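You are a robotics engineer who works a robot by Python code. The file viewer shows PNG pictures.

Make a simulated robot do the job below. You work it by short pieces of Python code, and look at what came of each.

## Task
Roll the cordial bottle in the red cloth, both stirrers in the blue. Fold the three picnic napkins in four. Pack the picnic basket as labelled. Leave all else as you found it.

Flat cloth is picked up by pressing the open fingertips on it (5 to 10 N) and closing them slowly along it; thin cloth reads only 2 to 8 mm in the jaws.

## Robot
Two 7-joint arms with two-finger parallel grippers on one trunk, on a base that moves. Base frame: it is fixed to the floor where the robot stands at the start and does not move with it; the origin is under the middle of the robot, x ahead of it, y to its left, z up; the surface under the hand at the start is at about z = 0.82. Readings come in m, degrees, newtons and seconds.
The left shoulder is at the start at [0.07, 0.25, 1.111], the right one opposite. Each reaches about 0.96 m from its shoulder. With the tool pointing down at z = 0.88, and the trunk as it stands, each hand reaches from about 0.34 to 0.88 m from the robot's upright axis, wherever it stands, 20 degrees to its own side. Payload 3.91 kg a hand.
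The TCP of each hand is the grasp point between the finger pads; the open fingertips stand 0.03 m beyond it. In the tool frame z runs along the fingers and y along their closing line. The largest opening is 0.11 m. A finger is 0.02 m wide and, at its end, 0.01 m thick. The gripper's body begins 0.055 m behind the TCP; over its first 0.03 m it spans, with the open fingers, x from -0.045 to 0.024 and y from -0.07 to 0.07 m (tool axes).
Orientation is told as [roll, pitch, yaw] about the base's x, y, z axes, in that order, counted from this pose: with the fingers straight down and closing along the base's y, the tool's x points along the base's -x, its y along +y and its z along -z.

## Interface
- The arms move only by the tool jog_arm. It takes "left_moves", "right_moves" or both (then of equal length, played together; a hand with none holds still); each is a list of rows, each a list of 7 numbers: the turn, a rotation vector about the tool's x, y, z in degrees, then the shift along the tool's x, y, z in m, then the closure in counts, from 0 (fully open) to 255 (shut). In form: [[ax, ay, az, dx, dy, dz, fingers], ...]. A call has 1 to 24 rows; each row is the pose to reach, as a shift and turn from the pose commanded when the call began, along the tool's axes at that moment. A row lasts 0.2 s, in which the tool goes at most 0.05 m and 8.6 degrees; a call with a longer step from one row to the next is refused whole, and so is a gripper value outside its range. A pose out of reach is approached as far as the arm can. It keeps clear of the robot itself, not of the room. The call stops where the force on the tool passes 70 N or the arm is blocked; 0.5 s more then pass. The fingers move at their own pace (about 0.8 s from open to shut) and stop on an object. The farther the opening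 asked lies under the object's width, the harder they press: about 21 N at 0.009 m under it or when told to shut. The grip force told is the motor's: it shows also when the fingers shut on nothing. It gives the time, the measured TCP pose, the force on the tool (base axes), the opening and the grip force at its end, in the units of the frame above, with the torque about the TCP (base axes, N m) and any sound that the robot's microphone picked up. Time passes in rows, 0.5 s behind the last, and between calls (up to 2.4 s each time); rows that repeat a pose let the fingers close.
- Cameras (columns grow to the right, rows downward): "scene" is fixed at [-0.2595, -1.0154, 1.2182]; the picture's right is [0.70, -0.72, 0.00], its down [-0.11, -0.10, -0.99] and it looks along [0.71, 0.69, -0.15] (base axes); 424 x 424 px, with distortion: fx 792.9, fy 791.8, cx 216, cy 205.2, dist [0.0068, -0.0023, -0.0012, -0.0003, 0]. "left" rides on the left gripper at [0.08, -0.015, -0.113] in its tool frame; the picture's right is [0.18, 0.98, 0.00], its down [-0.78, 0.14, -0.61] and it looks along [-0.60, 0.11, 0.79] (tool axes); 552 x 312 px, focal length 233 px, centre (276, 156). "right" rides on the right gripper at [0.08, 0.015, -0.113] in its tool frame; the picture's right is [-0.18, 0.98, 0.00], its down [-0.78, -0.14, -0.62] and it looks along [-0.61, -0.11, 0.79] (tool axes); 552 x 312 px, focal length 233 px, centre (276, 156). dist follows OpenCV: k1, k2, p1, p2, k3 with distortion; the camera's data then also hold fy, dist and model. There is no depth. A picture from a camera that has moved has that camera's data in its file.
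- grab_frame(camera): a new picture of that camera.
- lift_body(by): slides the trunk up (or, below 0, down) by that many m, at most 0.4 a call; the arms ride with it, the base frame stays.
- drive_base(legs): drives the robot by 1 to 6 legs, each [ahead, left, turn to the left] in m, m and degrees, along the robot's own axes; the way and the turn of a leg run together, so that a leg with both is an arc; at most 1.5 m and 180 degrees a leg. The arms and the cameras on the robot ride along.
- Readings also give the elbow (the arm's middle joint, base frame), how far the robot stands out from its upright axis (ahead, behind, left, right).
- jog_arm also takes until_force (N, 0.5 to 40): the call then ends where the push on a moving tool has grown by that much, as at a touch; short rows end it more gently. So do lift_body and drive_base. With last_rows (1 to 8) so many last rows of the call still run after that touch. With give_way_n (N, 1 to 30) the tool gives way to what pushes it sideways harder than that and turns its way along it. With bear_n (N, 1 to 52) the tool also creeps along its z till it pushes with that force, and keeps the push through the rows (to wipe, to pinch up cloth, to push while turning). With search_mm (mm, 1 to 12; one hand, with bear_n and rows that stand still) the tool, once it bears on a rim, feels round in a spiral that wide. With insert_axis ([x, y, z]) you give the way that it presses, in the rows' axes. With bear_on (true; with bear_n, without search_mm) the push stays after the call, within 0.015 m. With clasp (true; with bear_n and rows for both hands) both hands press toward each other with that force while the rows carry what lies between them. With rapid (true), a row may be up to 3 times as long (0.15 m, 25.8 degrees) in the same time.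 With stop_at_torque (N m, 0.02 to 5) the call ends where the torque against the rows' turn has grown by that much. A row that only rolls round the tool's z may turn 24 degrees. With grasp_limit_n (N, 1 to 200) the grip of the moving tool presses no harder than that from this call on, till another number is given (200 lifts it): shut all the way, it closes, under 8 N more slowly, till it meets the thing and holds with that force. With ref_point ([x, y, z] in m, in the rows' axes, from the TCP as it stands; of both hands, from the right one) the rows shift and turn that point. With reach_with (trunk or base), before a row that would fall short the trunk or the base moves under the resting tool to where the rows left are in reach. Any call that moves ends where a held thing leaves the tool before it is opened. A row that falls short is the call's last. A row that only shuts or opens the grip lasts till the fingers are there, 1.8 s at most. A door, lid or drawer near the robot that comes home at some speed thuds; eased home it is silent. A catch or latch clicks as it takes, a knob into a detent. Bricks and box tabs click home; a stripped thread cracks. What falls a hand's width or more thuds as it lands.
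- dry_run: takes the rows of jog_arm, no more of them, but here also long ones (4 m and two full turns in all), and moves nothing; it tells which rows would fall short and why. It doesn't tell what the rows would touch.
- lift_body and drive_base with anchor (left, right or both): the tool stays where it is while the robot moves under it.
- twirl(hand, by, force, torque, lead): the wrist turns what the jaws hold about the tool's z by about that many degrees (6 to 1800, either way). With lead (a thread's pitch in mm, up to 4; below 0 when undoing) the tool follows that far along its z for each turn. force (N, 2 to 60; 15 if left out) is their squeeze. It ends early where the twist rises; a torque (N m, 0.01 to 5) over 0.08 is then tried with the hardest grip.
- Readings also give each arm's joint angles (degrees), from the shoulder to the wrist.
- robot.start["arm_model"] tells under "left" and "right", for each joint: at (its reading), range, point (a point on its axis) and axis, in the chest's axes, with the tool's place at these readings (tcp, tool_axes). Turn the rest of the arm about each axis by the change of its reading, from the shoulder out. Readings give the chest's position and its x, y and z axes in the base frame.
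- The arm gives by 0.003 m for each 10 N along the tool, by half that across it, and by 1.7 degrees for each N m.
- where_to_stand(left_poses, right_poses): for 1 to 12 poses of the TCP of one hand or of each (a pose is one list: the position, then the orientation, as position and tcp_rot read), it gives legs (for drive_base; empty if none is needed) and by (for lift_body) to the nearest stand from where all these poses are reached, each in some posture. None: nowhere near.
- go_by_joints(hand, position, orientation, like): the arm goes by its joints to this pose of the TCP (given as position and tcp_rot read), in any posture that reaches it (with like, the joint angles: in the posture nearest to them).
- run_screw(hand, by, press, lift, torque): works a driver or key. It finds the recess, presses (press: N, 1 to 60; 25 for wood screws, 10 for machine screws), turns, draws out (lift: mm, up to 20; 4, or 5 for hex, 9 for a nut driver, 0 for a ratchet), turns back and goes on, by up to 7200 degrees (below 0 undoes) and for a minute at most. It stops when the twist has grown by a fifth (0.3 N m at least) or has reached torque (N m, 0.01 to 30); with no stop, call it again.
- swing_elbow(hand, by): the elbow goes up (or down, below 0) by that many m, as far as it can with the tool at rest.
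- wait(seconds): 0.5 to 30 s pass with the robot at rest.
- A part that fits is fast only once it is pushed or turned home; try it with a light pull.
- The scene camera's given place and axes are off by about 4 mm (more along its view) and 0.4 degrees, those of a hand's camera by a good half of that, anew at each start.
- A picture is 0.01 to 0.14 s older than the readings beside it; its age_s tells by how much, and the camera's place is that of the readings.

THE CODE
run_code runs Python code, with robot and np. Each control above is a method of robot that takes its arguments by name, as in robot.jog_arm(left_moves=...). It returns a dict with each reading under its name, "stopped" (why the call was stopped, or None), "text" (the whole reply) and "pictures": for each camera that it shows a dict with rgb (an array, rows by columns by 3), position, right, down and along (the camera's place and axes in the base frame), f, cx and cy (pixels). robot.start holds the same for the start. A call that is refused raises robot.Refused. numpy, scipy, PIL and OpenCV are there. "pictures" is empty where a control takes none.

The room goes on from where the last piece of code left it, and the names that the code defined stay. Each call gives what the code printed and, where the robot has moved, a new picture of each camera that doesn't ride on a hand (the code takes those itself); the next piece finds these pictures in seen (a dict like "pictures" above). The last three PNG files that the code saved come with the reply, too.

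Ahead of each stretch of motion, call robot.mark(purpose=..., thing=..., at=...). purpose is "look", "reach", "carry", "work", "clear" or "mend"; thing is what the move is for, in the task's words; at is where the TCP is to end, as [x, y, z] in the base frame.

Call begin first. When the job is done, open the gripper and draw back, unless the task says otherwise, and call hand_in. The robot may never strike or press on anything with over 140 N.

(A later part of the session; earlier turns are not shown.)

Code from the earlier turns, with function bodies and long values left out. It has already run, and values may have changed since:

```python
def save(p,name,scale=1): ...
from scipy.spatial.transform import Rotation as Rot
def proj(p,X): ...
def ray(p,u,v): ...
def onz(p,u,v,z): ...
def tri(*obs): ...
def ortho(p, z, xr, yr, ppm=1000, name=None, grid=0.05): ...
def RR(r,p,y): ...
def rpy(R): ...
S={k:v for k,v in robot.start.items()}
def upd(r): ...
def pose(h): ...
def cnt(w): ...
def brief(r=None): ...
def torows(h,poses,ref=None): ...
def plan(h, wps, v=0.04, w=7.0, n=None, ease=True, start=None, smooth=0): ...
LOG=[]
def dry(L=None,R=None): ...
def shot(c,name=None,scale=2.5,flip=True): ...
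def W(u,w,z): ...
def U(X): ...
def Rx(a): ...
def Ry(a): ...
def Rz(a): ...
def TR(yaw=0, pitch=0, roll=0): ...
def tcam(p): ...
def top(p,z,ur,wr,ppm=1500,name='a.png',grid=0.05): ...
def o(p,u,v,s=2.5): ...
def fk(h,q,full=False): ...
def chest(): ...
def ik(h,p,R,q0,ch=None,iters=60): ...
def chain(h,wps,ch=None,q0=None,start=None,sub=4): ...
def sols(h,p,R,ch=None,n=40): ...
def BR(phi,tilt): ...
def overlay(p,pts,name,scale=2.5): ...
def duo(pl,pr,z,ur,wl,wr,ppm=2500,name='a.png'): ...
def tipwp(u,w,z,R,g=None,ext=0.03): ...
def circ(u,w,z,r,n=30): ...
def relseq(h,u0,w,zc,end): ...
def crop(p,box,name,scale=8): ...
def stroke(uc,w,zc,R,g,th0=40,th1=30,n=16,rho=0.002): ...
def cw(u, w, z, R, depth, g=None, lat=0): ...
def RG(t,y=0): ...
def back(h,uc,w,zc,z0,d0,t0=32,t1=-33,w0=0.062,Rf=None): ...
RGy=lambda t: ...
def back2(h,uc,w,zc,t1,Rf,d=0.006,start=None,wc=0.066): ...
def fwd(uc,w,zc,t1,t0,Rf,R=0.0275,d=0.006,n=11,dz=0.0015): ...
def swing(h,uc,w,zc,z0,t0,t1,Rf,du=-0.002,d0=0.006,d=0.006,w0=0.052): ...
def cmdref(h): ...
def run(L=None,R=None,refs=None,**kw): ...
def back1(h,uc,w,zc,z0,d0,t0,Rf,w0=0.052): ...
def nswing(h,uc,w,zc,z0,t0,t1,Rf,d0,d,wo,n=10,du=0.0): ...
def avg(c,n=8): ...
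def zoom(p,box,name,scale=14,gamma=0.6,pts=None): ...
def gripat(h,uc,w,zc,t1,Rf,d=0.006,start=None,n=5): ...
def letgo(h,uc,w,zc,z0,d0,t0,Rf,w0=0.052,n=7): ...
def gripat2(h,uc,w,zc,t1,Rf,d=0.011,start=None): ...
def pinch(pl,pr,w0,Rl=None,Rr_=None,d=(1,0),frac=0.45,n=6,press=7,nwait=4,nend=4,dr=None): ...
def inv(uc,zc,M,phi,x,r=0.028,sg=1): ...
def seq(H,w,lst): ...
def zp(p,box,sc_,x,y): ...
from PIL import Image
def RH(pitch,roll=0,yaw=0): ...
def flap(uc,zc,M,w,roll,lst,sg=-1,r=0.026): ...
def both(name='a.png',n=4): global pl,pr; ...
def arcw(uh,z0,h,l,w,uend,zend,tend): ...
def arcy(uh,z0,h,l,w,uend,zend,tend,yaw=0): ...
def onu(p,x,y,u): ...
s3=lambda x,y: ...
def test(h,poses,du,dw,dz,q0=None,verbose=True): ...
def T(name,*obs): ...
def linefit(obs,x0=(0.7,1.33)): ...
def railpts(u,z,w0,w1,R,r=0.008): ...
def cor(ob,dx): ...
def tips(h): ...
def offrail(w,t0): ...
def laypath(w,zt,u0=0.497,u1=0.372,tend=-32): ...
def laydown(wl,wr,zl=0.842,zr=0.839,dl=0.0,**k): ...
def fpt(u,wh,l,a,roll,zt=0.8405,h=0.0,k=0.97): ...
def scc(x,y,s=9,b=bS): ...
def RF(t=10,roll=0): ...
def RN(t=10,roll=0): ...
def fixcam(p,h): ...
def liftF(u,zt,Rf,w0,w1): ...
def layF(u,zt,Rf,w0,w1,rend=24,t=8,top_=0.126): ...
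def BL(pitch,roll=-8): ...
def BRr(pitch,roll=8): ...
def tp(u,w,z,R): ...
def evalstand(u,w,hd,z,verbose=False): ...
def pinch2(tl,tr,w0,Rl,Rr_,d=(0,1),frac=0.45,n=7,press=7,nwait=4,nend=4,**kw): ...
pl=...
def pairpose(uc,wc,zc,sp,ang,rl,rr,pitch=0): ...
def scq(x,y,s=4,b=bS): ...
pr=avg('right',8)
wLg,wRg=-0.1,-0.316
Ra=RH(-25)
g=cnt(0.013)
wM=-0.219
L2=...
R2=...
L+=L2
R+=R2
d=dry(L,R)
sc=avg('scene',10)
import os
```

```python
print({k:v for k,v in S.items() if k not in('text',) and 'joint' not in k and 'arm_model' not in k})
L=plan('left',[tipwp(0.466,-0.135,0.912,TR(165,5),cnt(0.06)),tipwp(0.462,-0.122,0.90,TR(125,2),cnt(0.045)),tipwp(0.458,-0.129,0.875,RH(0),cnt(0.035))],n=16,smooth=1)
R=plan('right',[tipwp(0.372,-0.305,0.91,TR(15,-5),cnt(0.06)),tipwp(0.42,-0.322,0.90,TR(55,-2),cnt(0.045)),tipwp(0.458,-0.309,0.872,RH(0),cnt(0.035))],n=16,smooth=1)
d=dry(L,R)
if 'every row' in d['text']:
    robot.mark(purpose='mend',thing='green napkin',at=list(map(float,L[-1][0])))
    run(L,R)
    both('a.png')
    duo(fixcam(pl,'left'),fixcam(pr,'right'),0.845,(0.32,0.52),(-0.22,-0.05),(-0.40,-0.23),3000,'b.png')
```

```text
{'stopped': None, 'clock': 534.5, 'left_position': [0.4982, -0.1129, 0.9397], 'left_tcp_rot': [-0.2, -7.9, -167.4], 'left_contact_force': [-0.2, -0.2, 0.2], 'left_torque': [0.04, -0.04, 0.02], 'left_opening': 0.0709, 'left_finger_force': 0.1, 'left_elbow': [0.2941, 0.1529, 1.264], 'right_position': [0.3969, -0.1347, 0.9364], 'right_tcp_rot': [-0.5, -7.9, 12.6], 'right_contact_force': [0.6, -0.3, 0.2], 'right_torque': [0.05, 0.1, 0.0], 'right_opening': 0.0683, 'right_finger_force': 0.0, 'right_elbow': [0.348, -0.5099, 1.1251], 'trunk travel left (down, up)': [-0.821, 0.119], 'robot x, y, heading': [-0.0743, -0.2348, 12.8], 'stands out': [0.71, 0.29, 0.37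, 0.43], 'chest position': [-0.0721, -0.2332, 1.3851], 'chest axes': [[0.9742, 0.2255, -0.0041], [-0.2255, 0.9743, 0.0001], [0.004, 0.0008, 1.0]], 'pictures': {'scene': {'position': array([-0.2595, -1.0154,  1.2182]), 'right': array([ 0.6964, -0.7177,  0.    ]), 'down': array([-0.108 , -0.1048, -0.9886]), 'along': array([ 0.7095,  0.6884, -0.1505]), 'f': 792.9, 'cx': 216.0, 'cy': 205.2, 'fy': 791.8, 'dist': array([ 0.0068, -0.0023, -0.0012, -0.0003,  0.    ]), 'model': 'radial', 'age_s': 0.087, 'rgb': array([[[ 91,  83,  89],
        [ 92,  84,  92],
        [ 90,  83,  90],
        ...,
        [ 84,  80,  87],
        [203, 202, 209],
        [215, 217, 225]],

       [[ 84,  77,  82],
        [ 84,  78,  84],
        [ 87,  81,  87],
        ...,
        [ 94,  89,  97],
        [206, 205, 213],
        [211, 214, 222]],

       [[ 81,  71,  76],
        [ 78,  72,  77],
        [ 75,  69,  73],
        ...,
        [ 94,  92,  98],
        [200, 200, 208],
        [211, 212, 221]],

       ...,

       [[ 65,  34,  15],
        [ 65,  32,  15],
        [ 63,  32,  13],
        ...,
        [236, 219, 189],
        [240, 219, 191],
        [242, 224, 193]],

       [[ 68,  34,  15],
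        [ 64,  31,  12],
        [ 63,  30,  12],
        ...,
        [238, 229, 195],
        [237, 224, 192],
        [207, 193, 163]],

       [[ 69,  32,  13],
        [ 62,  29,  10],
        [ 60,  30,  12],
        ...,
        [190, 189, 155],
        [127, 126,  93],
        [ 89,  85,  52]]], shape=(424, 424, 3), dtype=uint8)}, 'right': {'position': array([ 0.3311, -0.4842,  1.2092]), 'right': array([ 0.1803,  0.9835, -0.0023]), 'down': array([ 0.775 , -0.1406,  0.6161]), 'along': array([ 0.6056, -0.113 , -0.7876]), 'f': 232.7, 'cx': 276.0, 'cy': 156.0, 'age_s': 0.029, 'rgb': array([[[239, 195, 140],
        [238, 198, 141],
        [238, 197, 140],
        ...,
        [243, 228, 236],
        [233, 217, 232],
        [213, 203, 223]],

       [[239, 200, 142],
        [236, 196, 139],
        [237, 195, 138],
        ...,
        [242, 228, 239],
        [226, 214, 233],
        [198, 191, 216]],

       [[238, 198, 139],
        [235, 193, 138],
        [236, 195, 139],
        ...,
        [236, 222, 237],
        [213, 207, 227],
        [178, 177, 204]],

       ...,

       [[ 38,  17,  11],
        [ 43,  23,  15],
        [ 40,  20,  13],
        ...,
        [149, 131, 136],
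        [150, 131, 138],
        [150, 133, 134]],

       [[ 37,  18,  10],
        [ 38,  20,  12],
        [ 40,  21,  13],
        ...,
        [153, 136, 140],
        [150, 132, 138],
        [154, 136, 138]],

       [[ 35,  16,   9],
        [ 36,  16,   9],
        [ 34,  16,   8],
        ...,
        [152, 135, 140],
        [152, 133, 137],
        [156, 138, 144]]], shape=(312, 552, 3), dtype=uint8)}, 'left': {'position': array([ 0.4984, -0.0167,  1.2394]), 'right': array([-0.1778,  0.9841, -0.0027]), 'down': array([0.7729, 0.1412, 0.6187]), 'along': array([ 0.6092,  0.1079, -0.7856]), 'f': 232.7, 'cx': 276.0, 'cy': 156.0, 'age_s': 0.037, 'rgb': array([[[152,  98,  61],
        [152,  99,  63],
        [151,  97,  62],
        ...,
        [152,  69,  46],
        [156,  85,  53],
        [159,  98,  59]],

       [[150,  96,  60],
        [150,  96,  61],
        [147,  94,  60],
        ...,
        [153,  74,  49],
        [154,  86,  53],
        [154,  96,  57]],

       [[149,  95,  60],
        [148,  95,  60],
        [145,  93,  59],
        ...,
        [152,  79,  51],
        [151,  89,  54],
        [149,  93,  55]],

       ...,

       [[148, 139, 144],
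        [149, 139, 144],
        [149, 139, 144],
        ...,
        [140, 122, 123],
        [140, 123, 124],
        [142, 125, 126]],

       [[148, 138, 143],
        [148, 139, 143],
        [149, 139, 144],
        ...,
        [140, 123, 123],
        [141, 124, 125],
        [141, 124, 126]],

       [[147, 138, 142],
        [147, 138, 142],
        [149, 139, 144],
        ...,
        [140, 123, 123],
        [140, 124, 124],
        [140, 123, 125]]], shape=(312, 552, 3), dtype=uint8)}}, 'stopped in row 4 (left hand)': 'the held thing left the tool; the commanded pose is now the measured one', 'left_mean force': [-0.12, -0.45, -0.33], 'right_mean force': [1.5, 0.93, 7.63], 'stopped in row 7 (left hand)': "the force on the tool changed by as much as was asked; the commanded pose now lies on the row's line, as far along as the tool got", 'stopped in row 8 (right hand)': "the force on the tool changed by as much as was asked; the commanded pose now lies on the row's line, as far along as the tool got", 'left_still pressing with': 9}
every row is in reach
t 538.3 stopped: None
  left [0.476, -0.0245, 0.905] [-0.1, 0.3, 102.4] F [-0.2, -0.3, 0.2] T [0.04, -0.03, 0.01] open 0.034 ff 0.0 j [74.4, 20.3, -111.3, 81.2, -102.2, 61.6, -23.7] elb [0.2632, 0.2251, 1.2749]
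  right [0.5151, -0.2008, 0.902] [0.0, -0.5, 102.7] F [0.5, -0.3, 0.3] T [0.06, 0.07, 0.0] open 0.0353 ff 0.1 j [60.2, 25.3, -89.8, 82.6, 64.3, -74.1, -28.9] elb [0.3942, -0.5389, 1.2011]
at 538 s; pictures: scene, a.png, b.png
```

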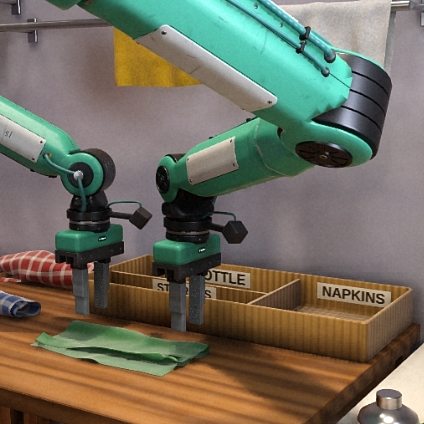

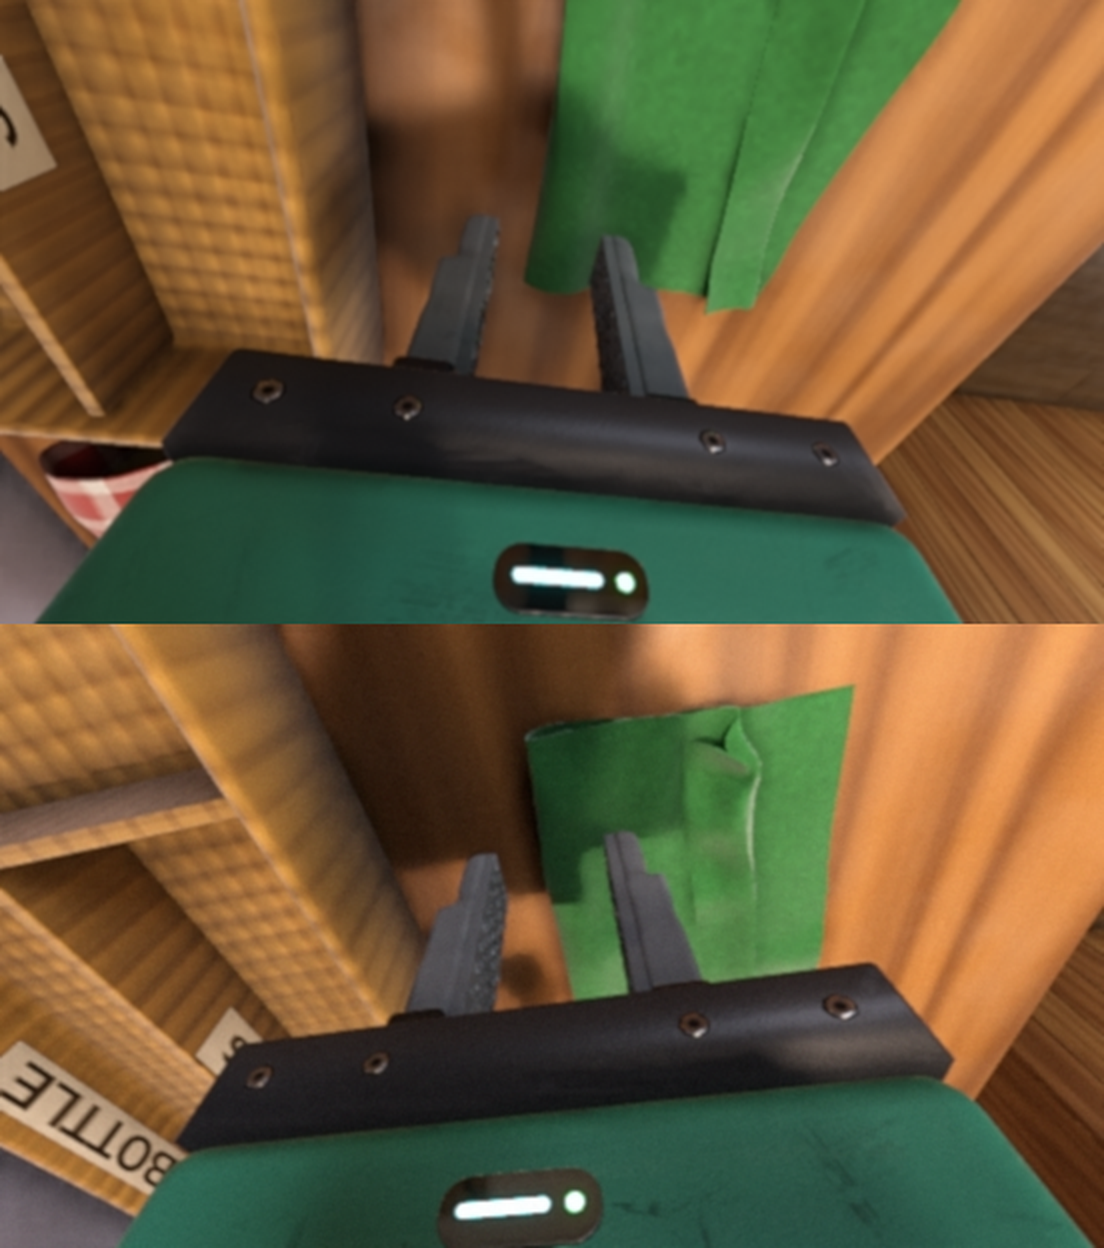

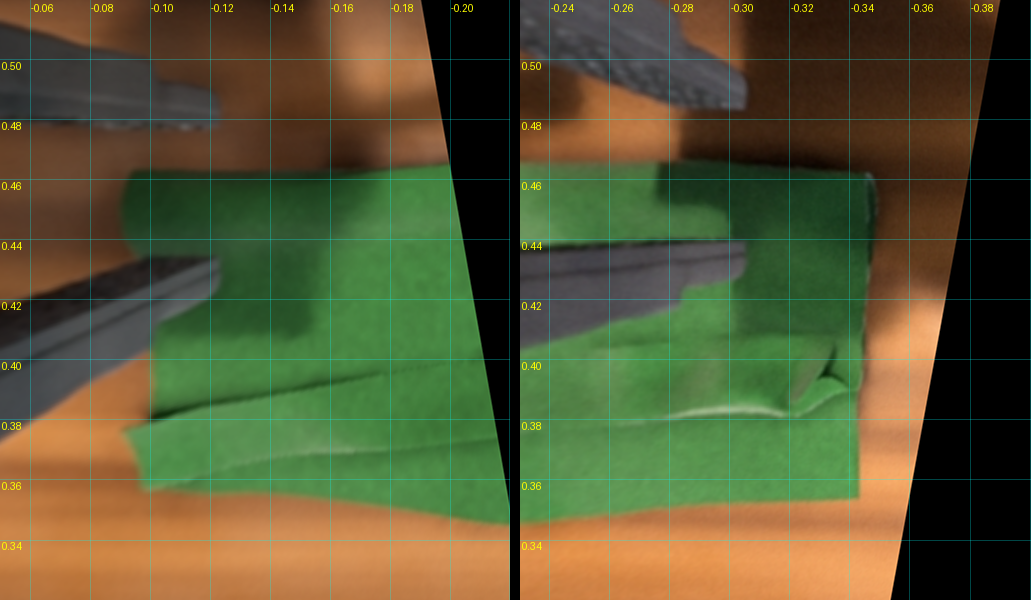

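```python
robot.mark(purpose='mend',thing='green napkin',at=list(map(float,W(0.445,-0.129,0.872))))
L=plan('left',[tipwp(0.458,-0.129,0.845,RH(0),cnt(0.035))],n=4)
R=plan('right',[tipwp(0.459,-0.309,0.842,RH(0),cnt(0.035))],n=4)
run(L,R,quiet=True)
pinch2((0.458,-0.129,0.8425),(0.459,-0.309,0.8395),0.035,RH(0),RH(0),d=(-1,0),frac=0.45,n=7,press=5,nwait=4,nend=3)
print(tips('left'),tips('right'))
both('a.png')
sc=avg('scene',6); zoom(sc,(20,290,220,385),'b.png',7,0.7)
```

```text
t 542.6 stopped: None
  left [0.4613, -0.0287, 0.8733] [-0.4, 0.3, 102.4] F [0.2, 0.5, 7.9] T [0.05, 0.09, 0.01] open 0.002 ff 20.9 j [71.5, 19.7, -112.4, 80.5, -105.2, 59.2, -22.1] elb [0.2589, 0.2209, 1.2559]
  right [0.5002, -0.203, 0.8687] [0.2, 0.3, 102.7] F [1.3, 0.6, 3.6] T [0.06, 0.06, -0.01] open 0.005 ff 2.1 j [57.4, 24.3, -90.8, 80.9, 61.7, -72.3, -28.3] elb [0.386, -0.534, 1.1842]
[ 0.4439 -0.1296  0.8433] [ 0.4432 -0.3082  0.8387]
at 543 s; pictures: scene, a.png, b.png
```

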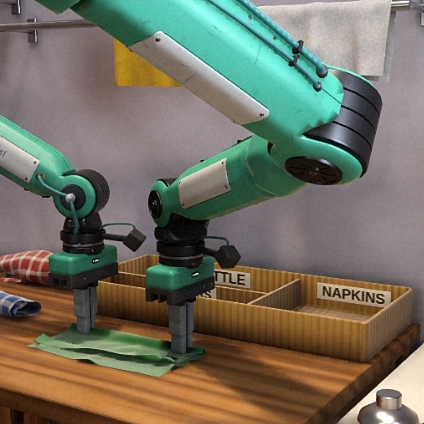

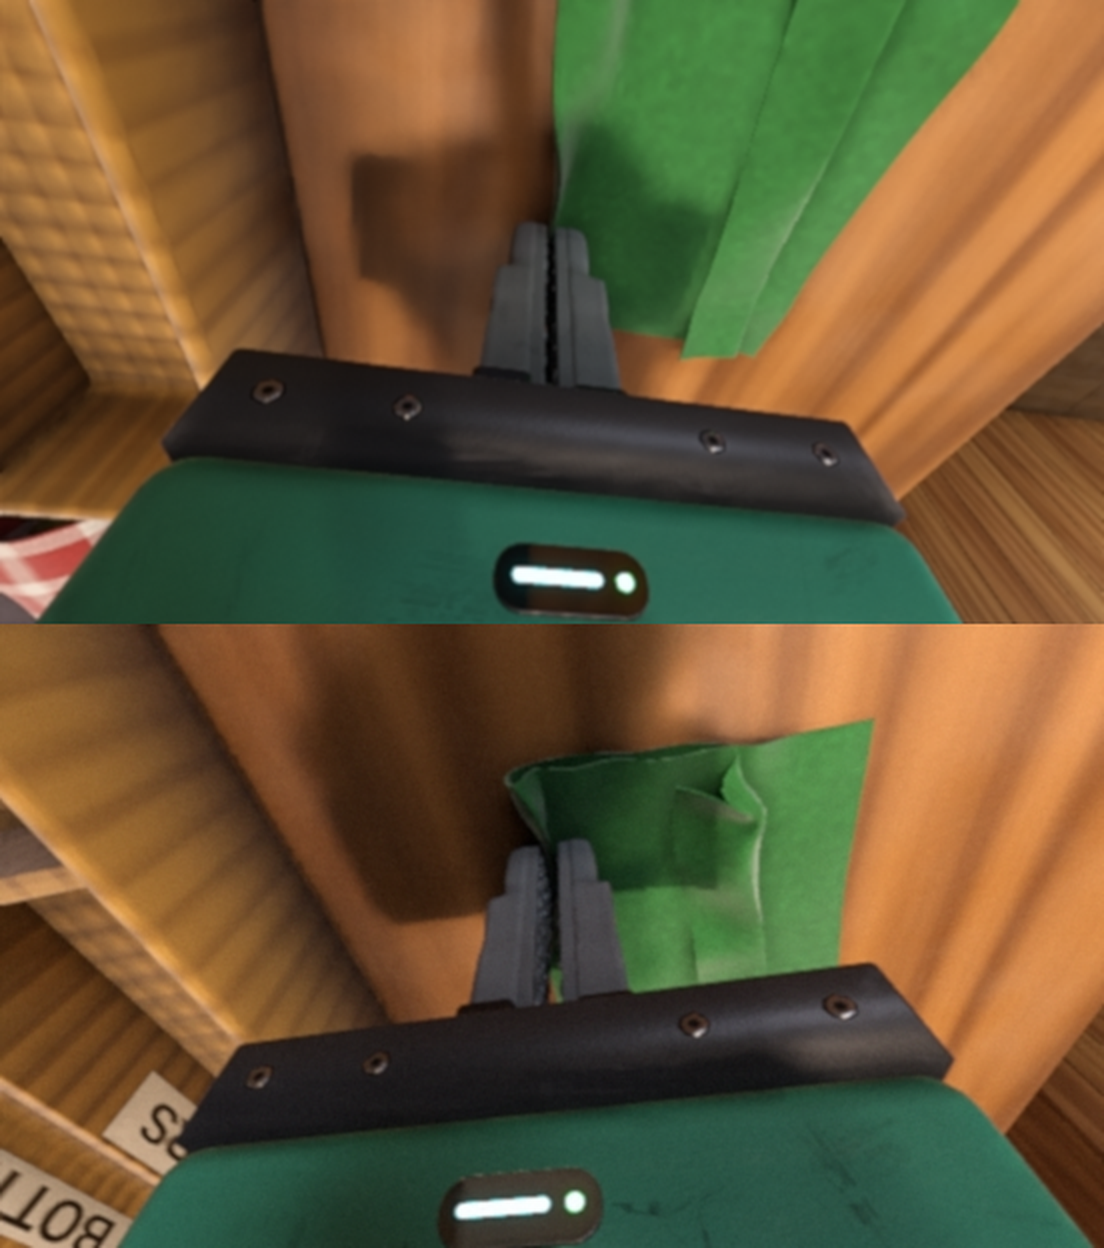

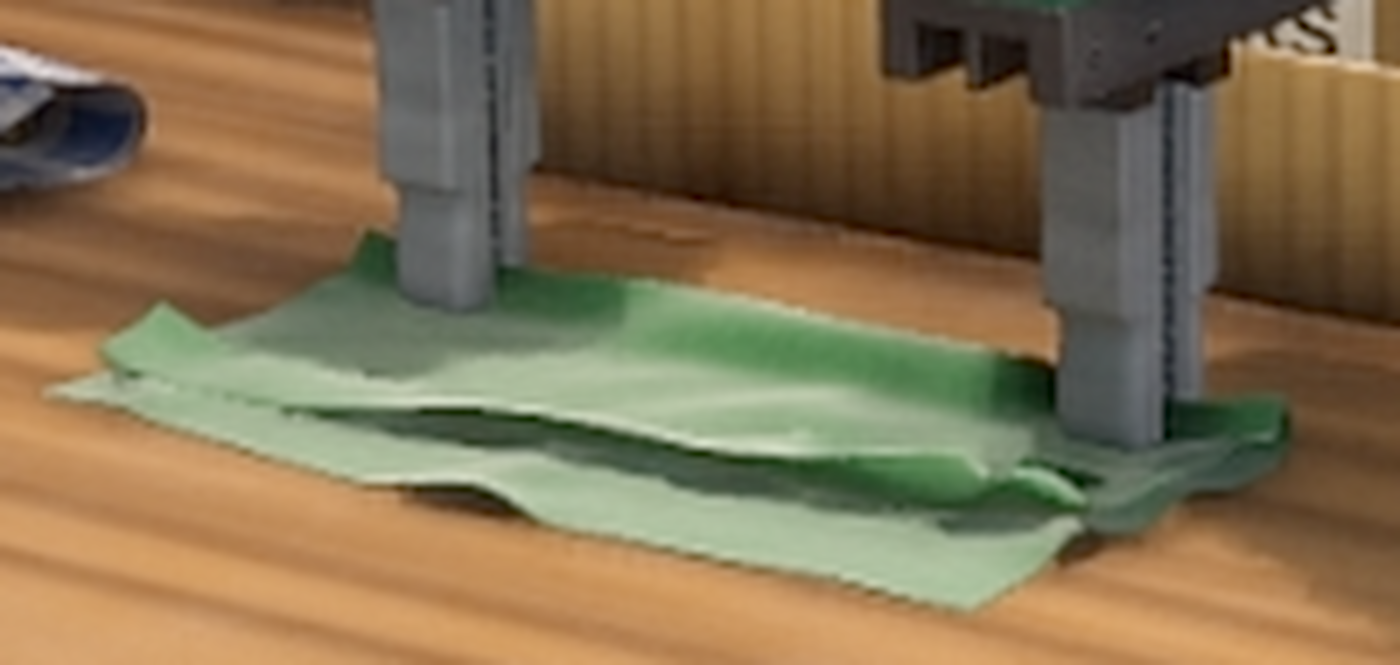

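```python
p,Rm=cmdref('right')
run(None,[(p,Rm,255)]*2)
```

```text
t 543.1 stopped: None
  left [0.4612, -0.0287, 0.8733] [-0.5, 0.3, 102.4] F [0.9, 0.3, 6.7] T [0.03, 0.06, 0.0] open 0.002 ff 20.3 j [71.5, 19.7, -112.4, 80.4, -105.2, 59.2, -22.1] elb [0.2589, 0.2209, 1.2559]
  right [0.5002, -0.203, 0.8687] [0.3, 0.3, 102.7] F [0.5, 0.4, 4.4] T [0.05, 0.08, -0.01] open 0.005 ff 2.3 j [57.4, 24.3, -90.8, 80.8, 61.8, -72.3, -28.4] elb [0.386, -0.534, 1.1842]
at 543 s; pictures: scene
```

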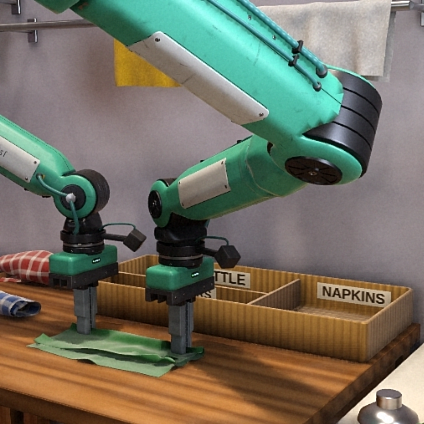

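```python
print(LOG[-1][-900:])
p,Rm=cmdref('right')
run(None,[(p,Rm,cnt(0.009)),(p,Rm,255),(p,Rm,255)])
```

```text
ontact_force: [0.9, 0.3, 6.7]
left_mean force: [0.81, 0.2, 6.65]
left_torque: [0.03, 0.06, 0.0]
left_opening: 0.002
left_finger_force: 20.3
left_joint angles: [71.5, 19.7, -112.4, 80.4, -105.2, 59.2, -22.1]
left_elbow: [0.2589, 0.2209, 1.2559]
right_position: [0.5002, -0.203, 0.8687]
right_tcp_rot: [0.3, 0.3, 102.7]
right_contact_force: [0.5, 0.4, 4.4]
right_mean force: [1.02, 0.62, 4.31]
right_torque: [0.05, 0.08, -0.01]
right_opening: 0.005
right_finger_force: 2.3
right_joint angles: [57.4, 24.3, -90.8, 80.8, 61.8, -72.3, -28.4]
right_elbow: [0.386, -0.534, 1.1842]
right joints allow a turn about the tool's z of: [250.0, -150.0]
trunk travel left (down, up): [-0.821, 0.119]
robot x, y, heading: [-0.0743, -0.2348, 12.8]
stands out: [0.63, 0.29, 0.45, 0.47]
chest position: [-0.0729, -0.2333, 1.3849]
chest axes: [[0.9742, 0.2255, -0.0035], [-0.2255, 0.9742, 0.0001], [0.0034, 0.0007, 1.0]]
t 549.3 stopped: None
  left [0.4613, -0.0287, 0.8733] [-0.4, 0.3, 102.4] F [0.5, 0.4, 6.9] T [0.05, 0.07, 0.0] open 0.002 ff 20.6 j [71.5, 19.7, -112.4, 80.4, -105.2, 59.2, -22.1] elb [0.2589, 0.2209, 1.2559]
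  right [0.5005, -0.2028, 0.8688] [0.4, 0.3, 102.7] F [1.0, -0.1, 2.0] T [0.04, 0.07, 0.0] open 0.002 ff 8.9 j [57.4, 24.2, -90.7, 80.7, 62.0, -72.4, -28.5] elb [0.386, -0.534, 1.1842]
at 549 s; pictures: scene
```

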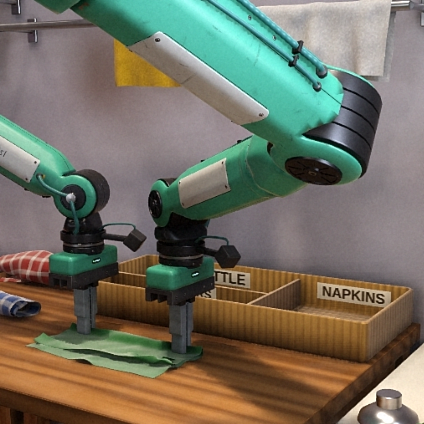

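```python
def up(w,zt): return [tipwp(0.44,w,zt+0.03,RH(0),255),tipwp(0.405,w,zt+0.10,RH(0),255),tipwp(0.385,w,zt+0.165,RH(0),255)]
L=plan('left',up(-0.129,0.842),n=11,smooth=1); R=plan('right',up(-0.309,0.839),n=11,smooth=1)
robot.mark(purpose='mend',thing='green napkin',at=list(map(float,L[-1][0])))
run(L,R)
both('a.png')
sc=avg('scene',6); zoom(sc,(10,220,230,385),'b.png',6,0.7)
```

```text
t 552.5 stopped: None
  left [0.4035, -0.0425, 1.0365] [0.1, -0.4, 102.9] F [0.1, -0.5, 0.2] T [0.04, 0.0, 0.0] open 0.002 ff 20.5 j [85.3, 27.7, -108.3, 106.1, -100.3, 72.0, -9.4] elb [0.2479, 0.271, 1.349]
  right [0.4423, -0.2185, 1.0313] [0.0, -0.1, 102.6] F [0.5, 0.2, 0.0] T [0.01, 0.08, -0.01] open 0.002 ff 9.0 j [66.1, 33.2, -85.6, 107.7, 68.2, -87.5, -15.4] elb [0.4011, -0.5879, 1.246]
at 553 s; pictures: scene, a.png, b.png
```

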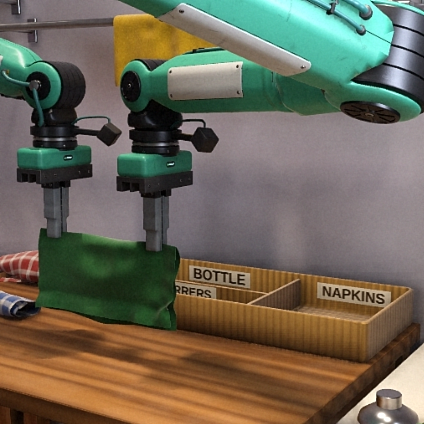

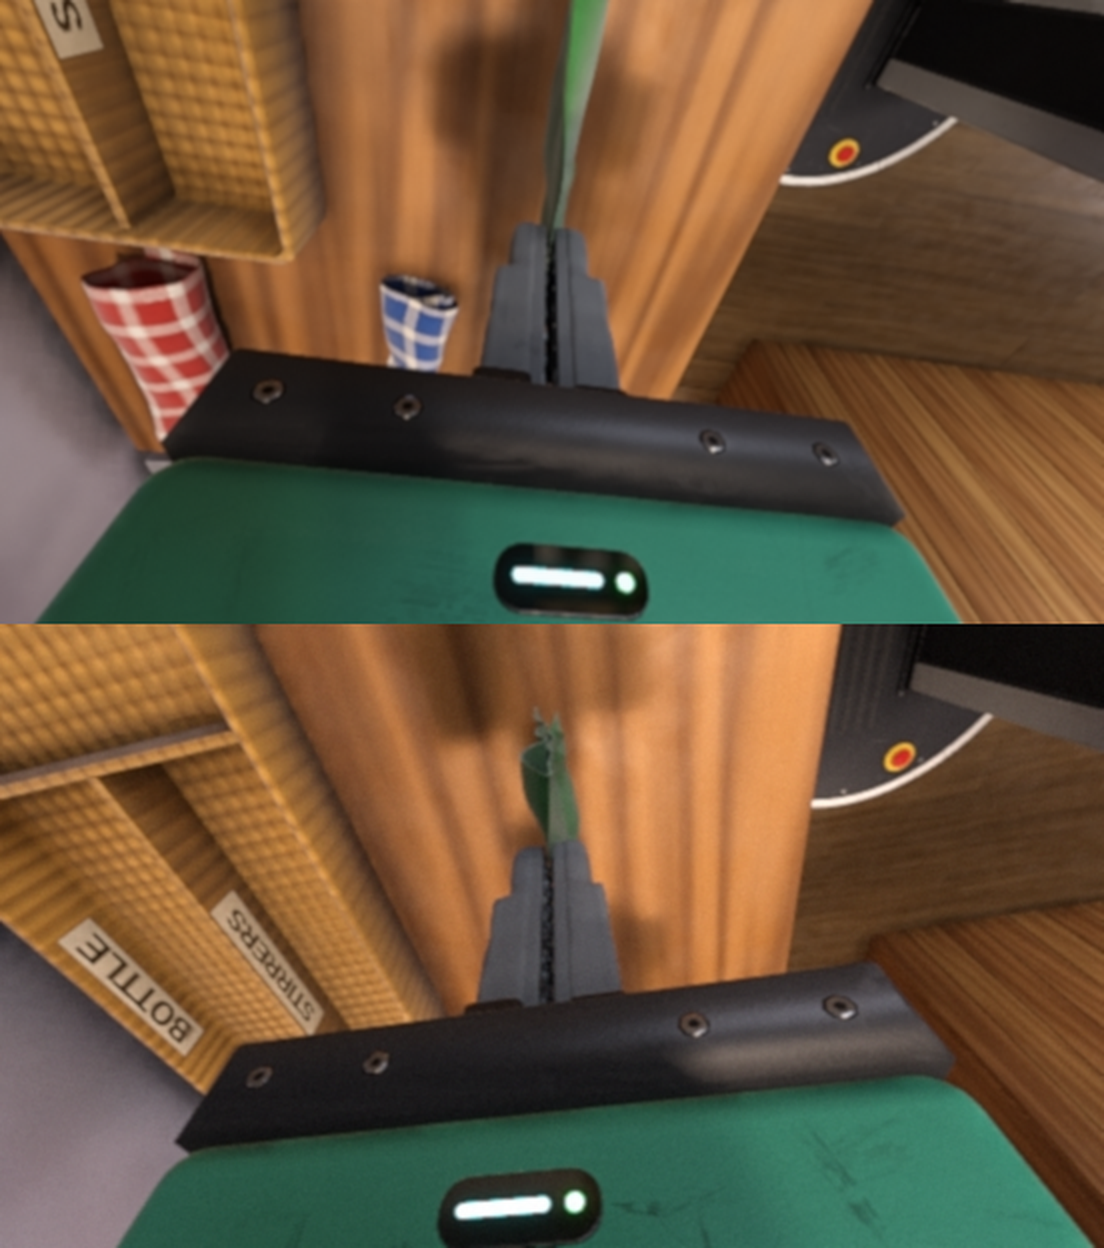

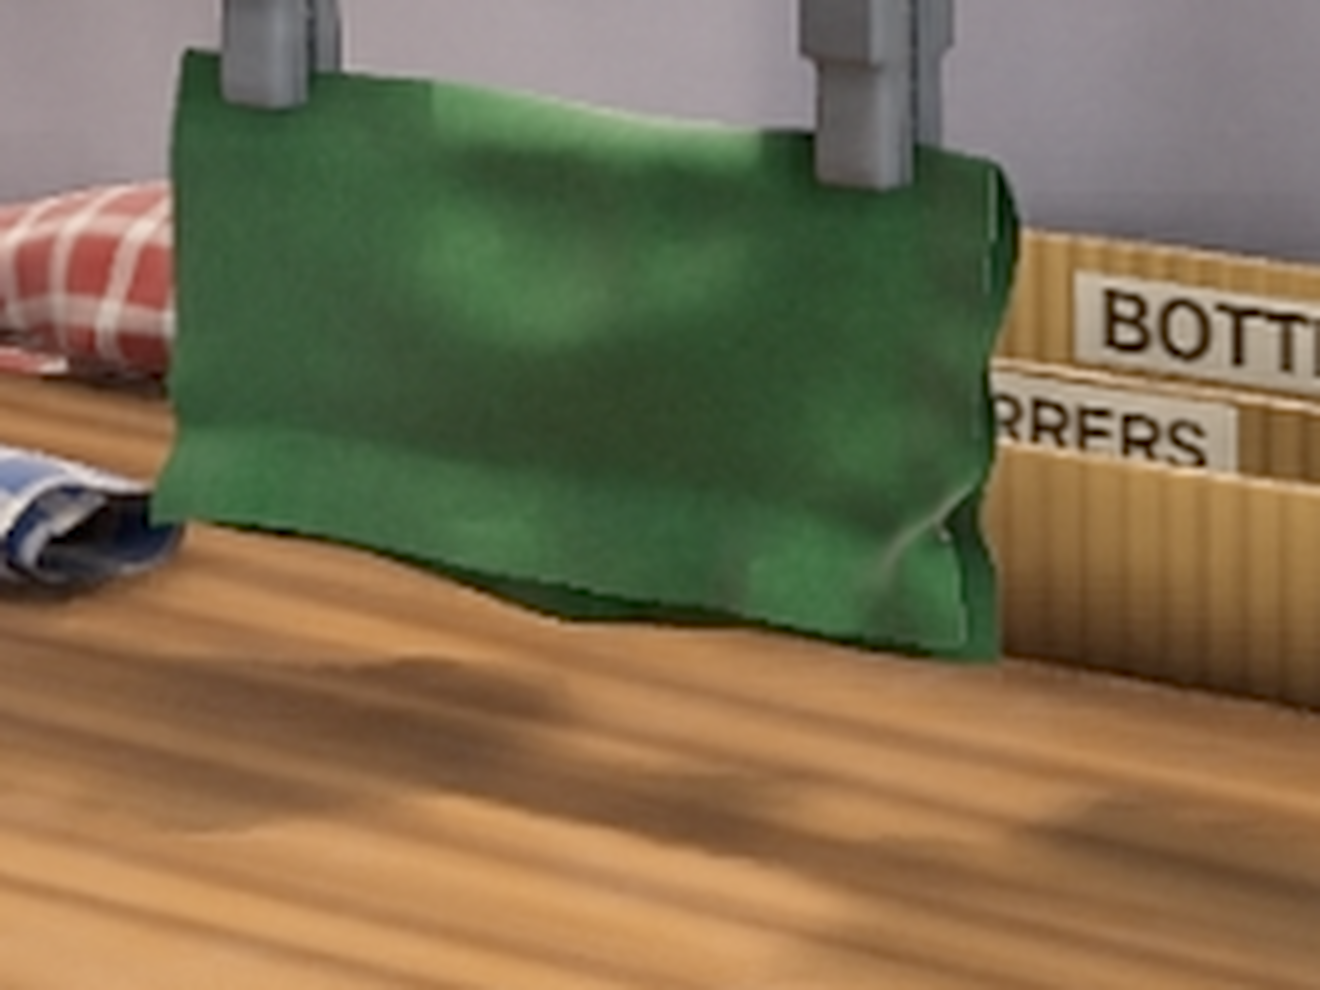

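```python
sc=avg('scene',16); zoom(sc,(135,270,195,340),'a.png',16,0.5)
pr=avg('right',12); zoom(pr,(240,30,310,125),'b.png',12,0.5)
pl=avg('left',8); zoom(pl,(240,0,330,125),'c.png',9,0.6)
for x,y in[(190,50),(152,522),(560,620),(560,590),(965,642),(1000,660),(995,165)]:
    print(x,y,onu(sc,10+x/6-0.5-1.7,220+y/6-0.5-3.4,0.385).round(3))
```

```text
190 50 [ 0.385 -0.097  1.011]
152 522 [ 0.385 -0.078  0.886]
560 620 [ 0.385 -0.212  0.881]
560 590 [ 0.385 -0.212  0.889]
965 642 [ 0.385 -0.331  0.895]
1000 660 [ 0.385 -0.341  0.892]
995 165 [ 0.385 -0.34   1.007]
at 553 s; pictures: a.png, b.png, c.png
```

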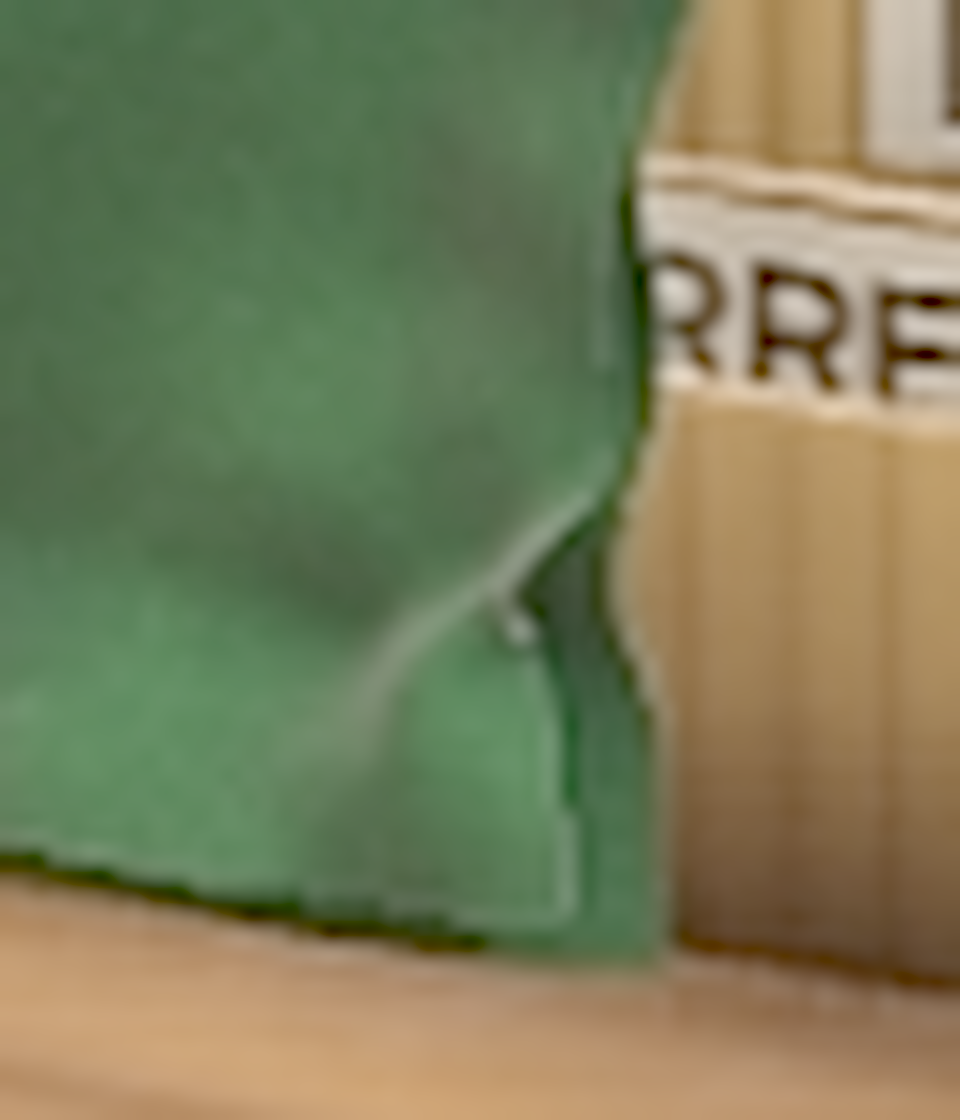

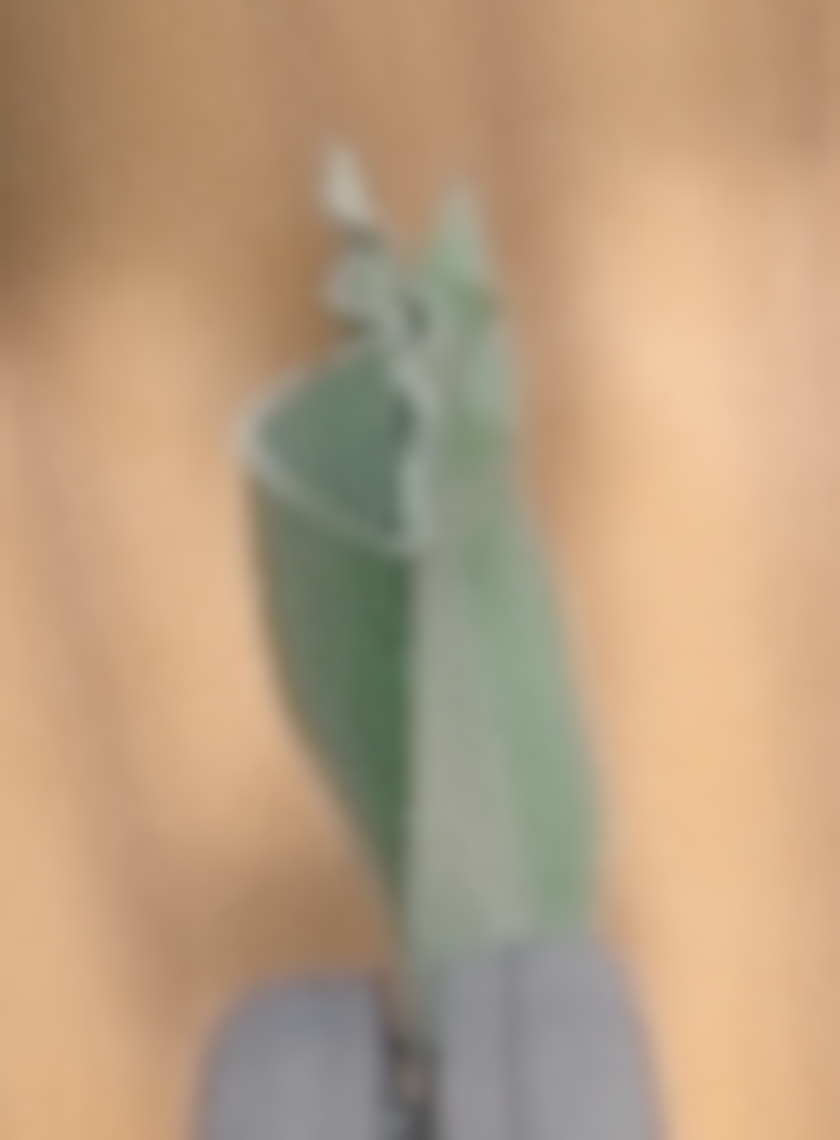

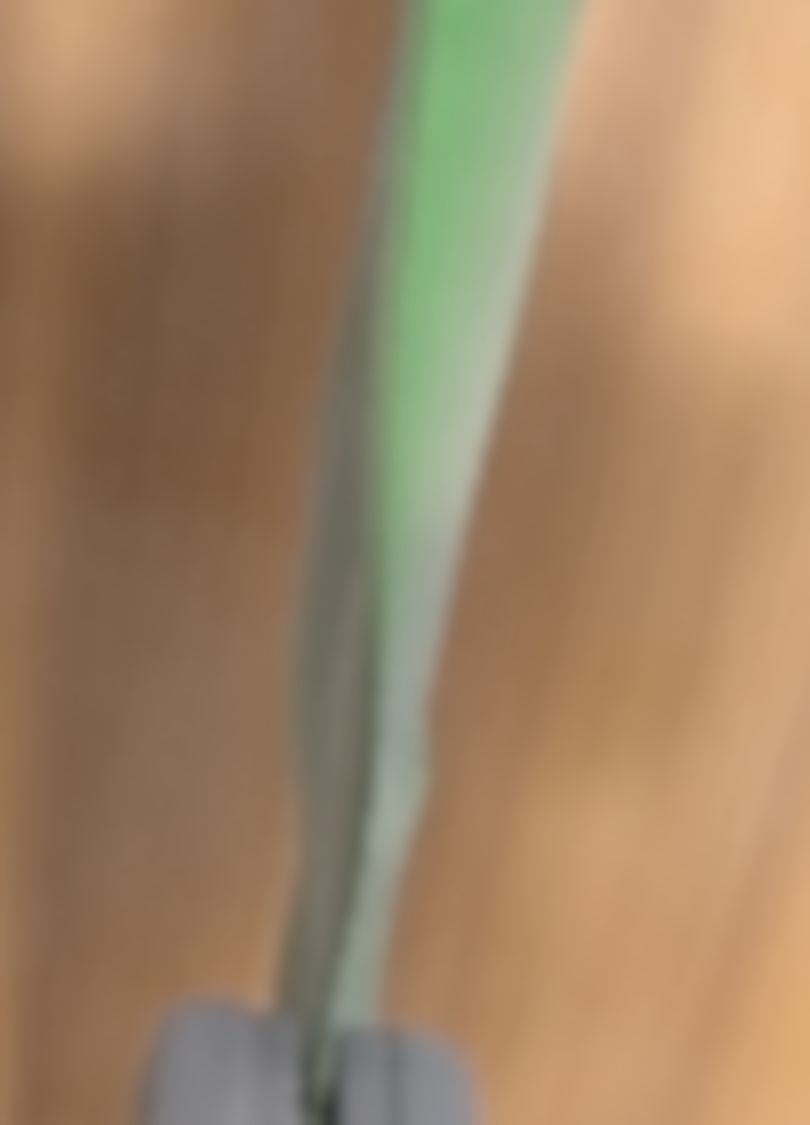

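```python
def layaway(h,w,zt,u0=0.345,u1=0.457):
    a=[tipwp(u0+0.004,w,zt+0.145,RH(8),255),tipwp(u0+0.006,w,zt+0.122,RH(14),255)]
    b=[tipwp(u0+0.03,w,zt+0.096,RH(18),255),tipwp(u1-0.028,w,zt+0.04,RH(18),255),tipwp(u1-0.004,w,zt+0.014,RH(8),255),tipwp(u1,w,zt+0.004,RH(0),255)]
    A=plan(h,a,n=5,smooth=1); B=plan(h,b,n=13,start=A[-1],smooth=1)
    return A+B
L=layaway('left',-0.129,0.842); R=layaway('right',-0.309,0.839)
d=dry(L,R)
if 'every row' in d['text']:
    robot.mark(purpose='carry',thing='green napkin',at=list(map(float,L[-1][0])))
    run(L,R)
    both('a.png')
    duo(fixcam(pl,'left'),fixcam(pr,'right'),0.843,(0.31,0.50),(-0.22,-0.05),(-0.40,-0.23),3000,'b.png')
    sc=avg('scene',6); zoom(sc,(20,290,220,385),'c.png',7,0.7)
```

```text
every row is in reach
t 557.4 stopped: None
  left [0.4745, -0.0261, 0.8762] [0.4, 0.1, 102.6] F [-0.2, 0.1, 0.4] T [-0.02, -0.02, 0.01] open 0.002 ff 21.0 j [72.1, 18.5, -112.6, 77.5, -102.3, 59.4, -24.6] elb [0.2639, 0.214, 1.2609]
  right [0.514, -0.2002, 0.8738] [-0.3, 0.1, 102.8] F [0.6, 0.0, 0.3] T [0.01, 0.09, -0.01] open 0.002 ff 9.6 j [57.8, 23.8, -89.9, 79.3, 62.0, -72.3, -29.8] elb [0.3881, -0.5302, 1.1871]
at 557 s; pictures: scene, a.png, b.png, c.png
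```

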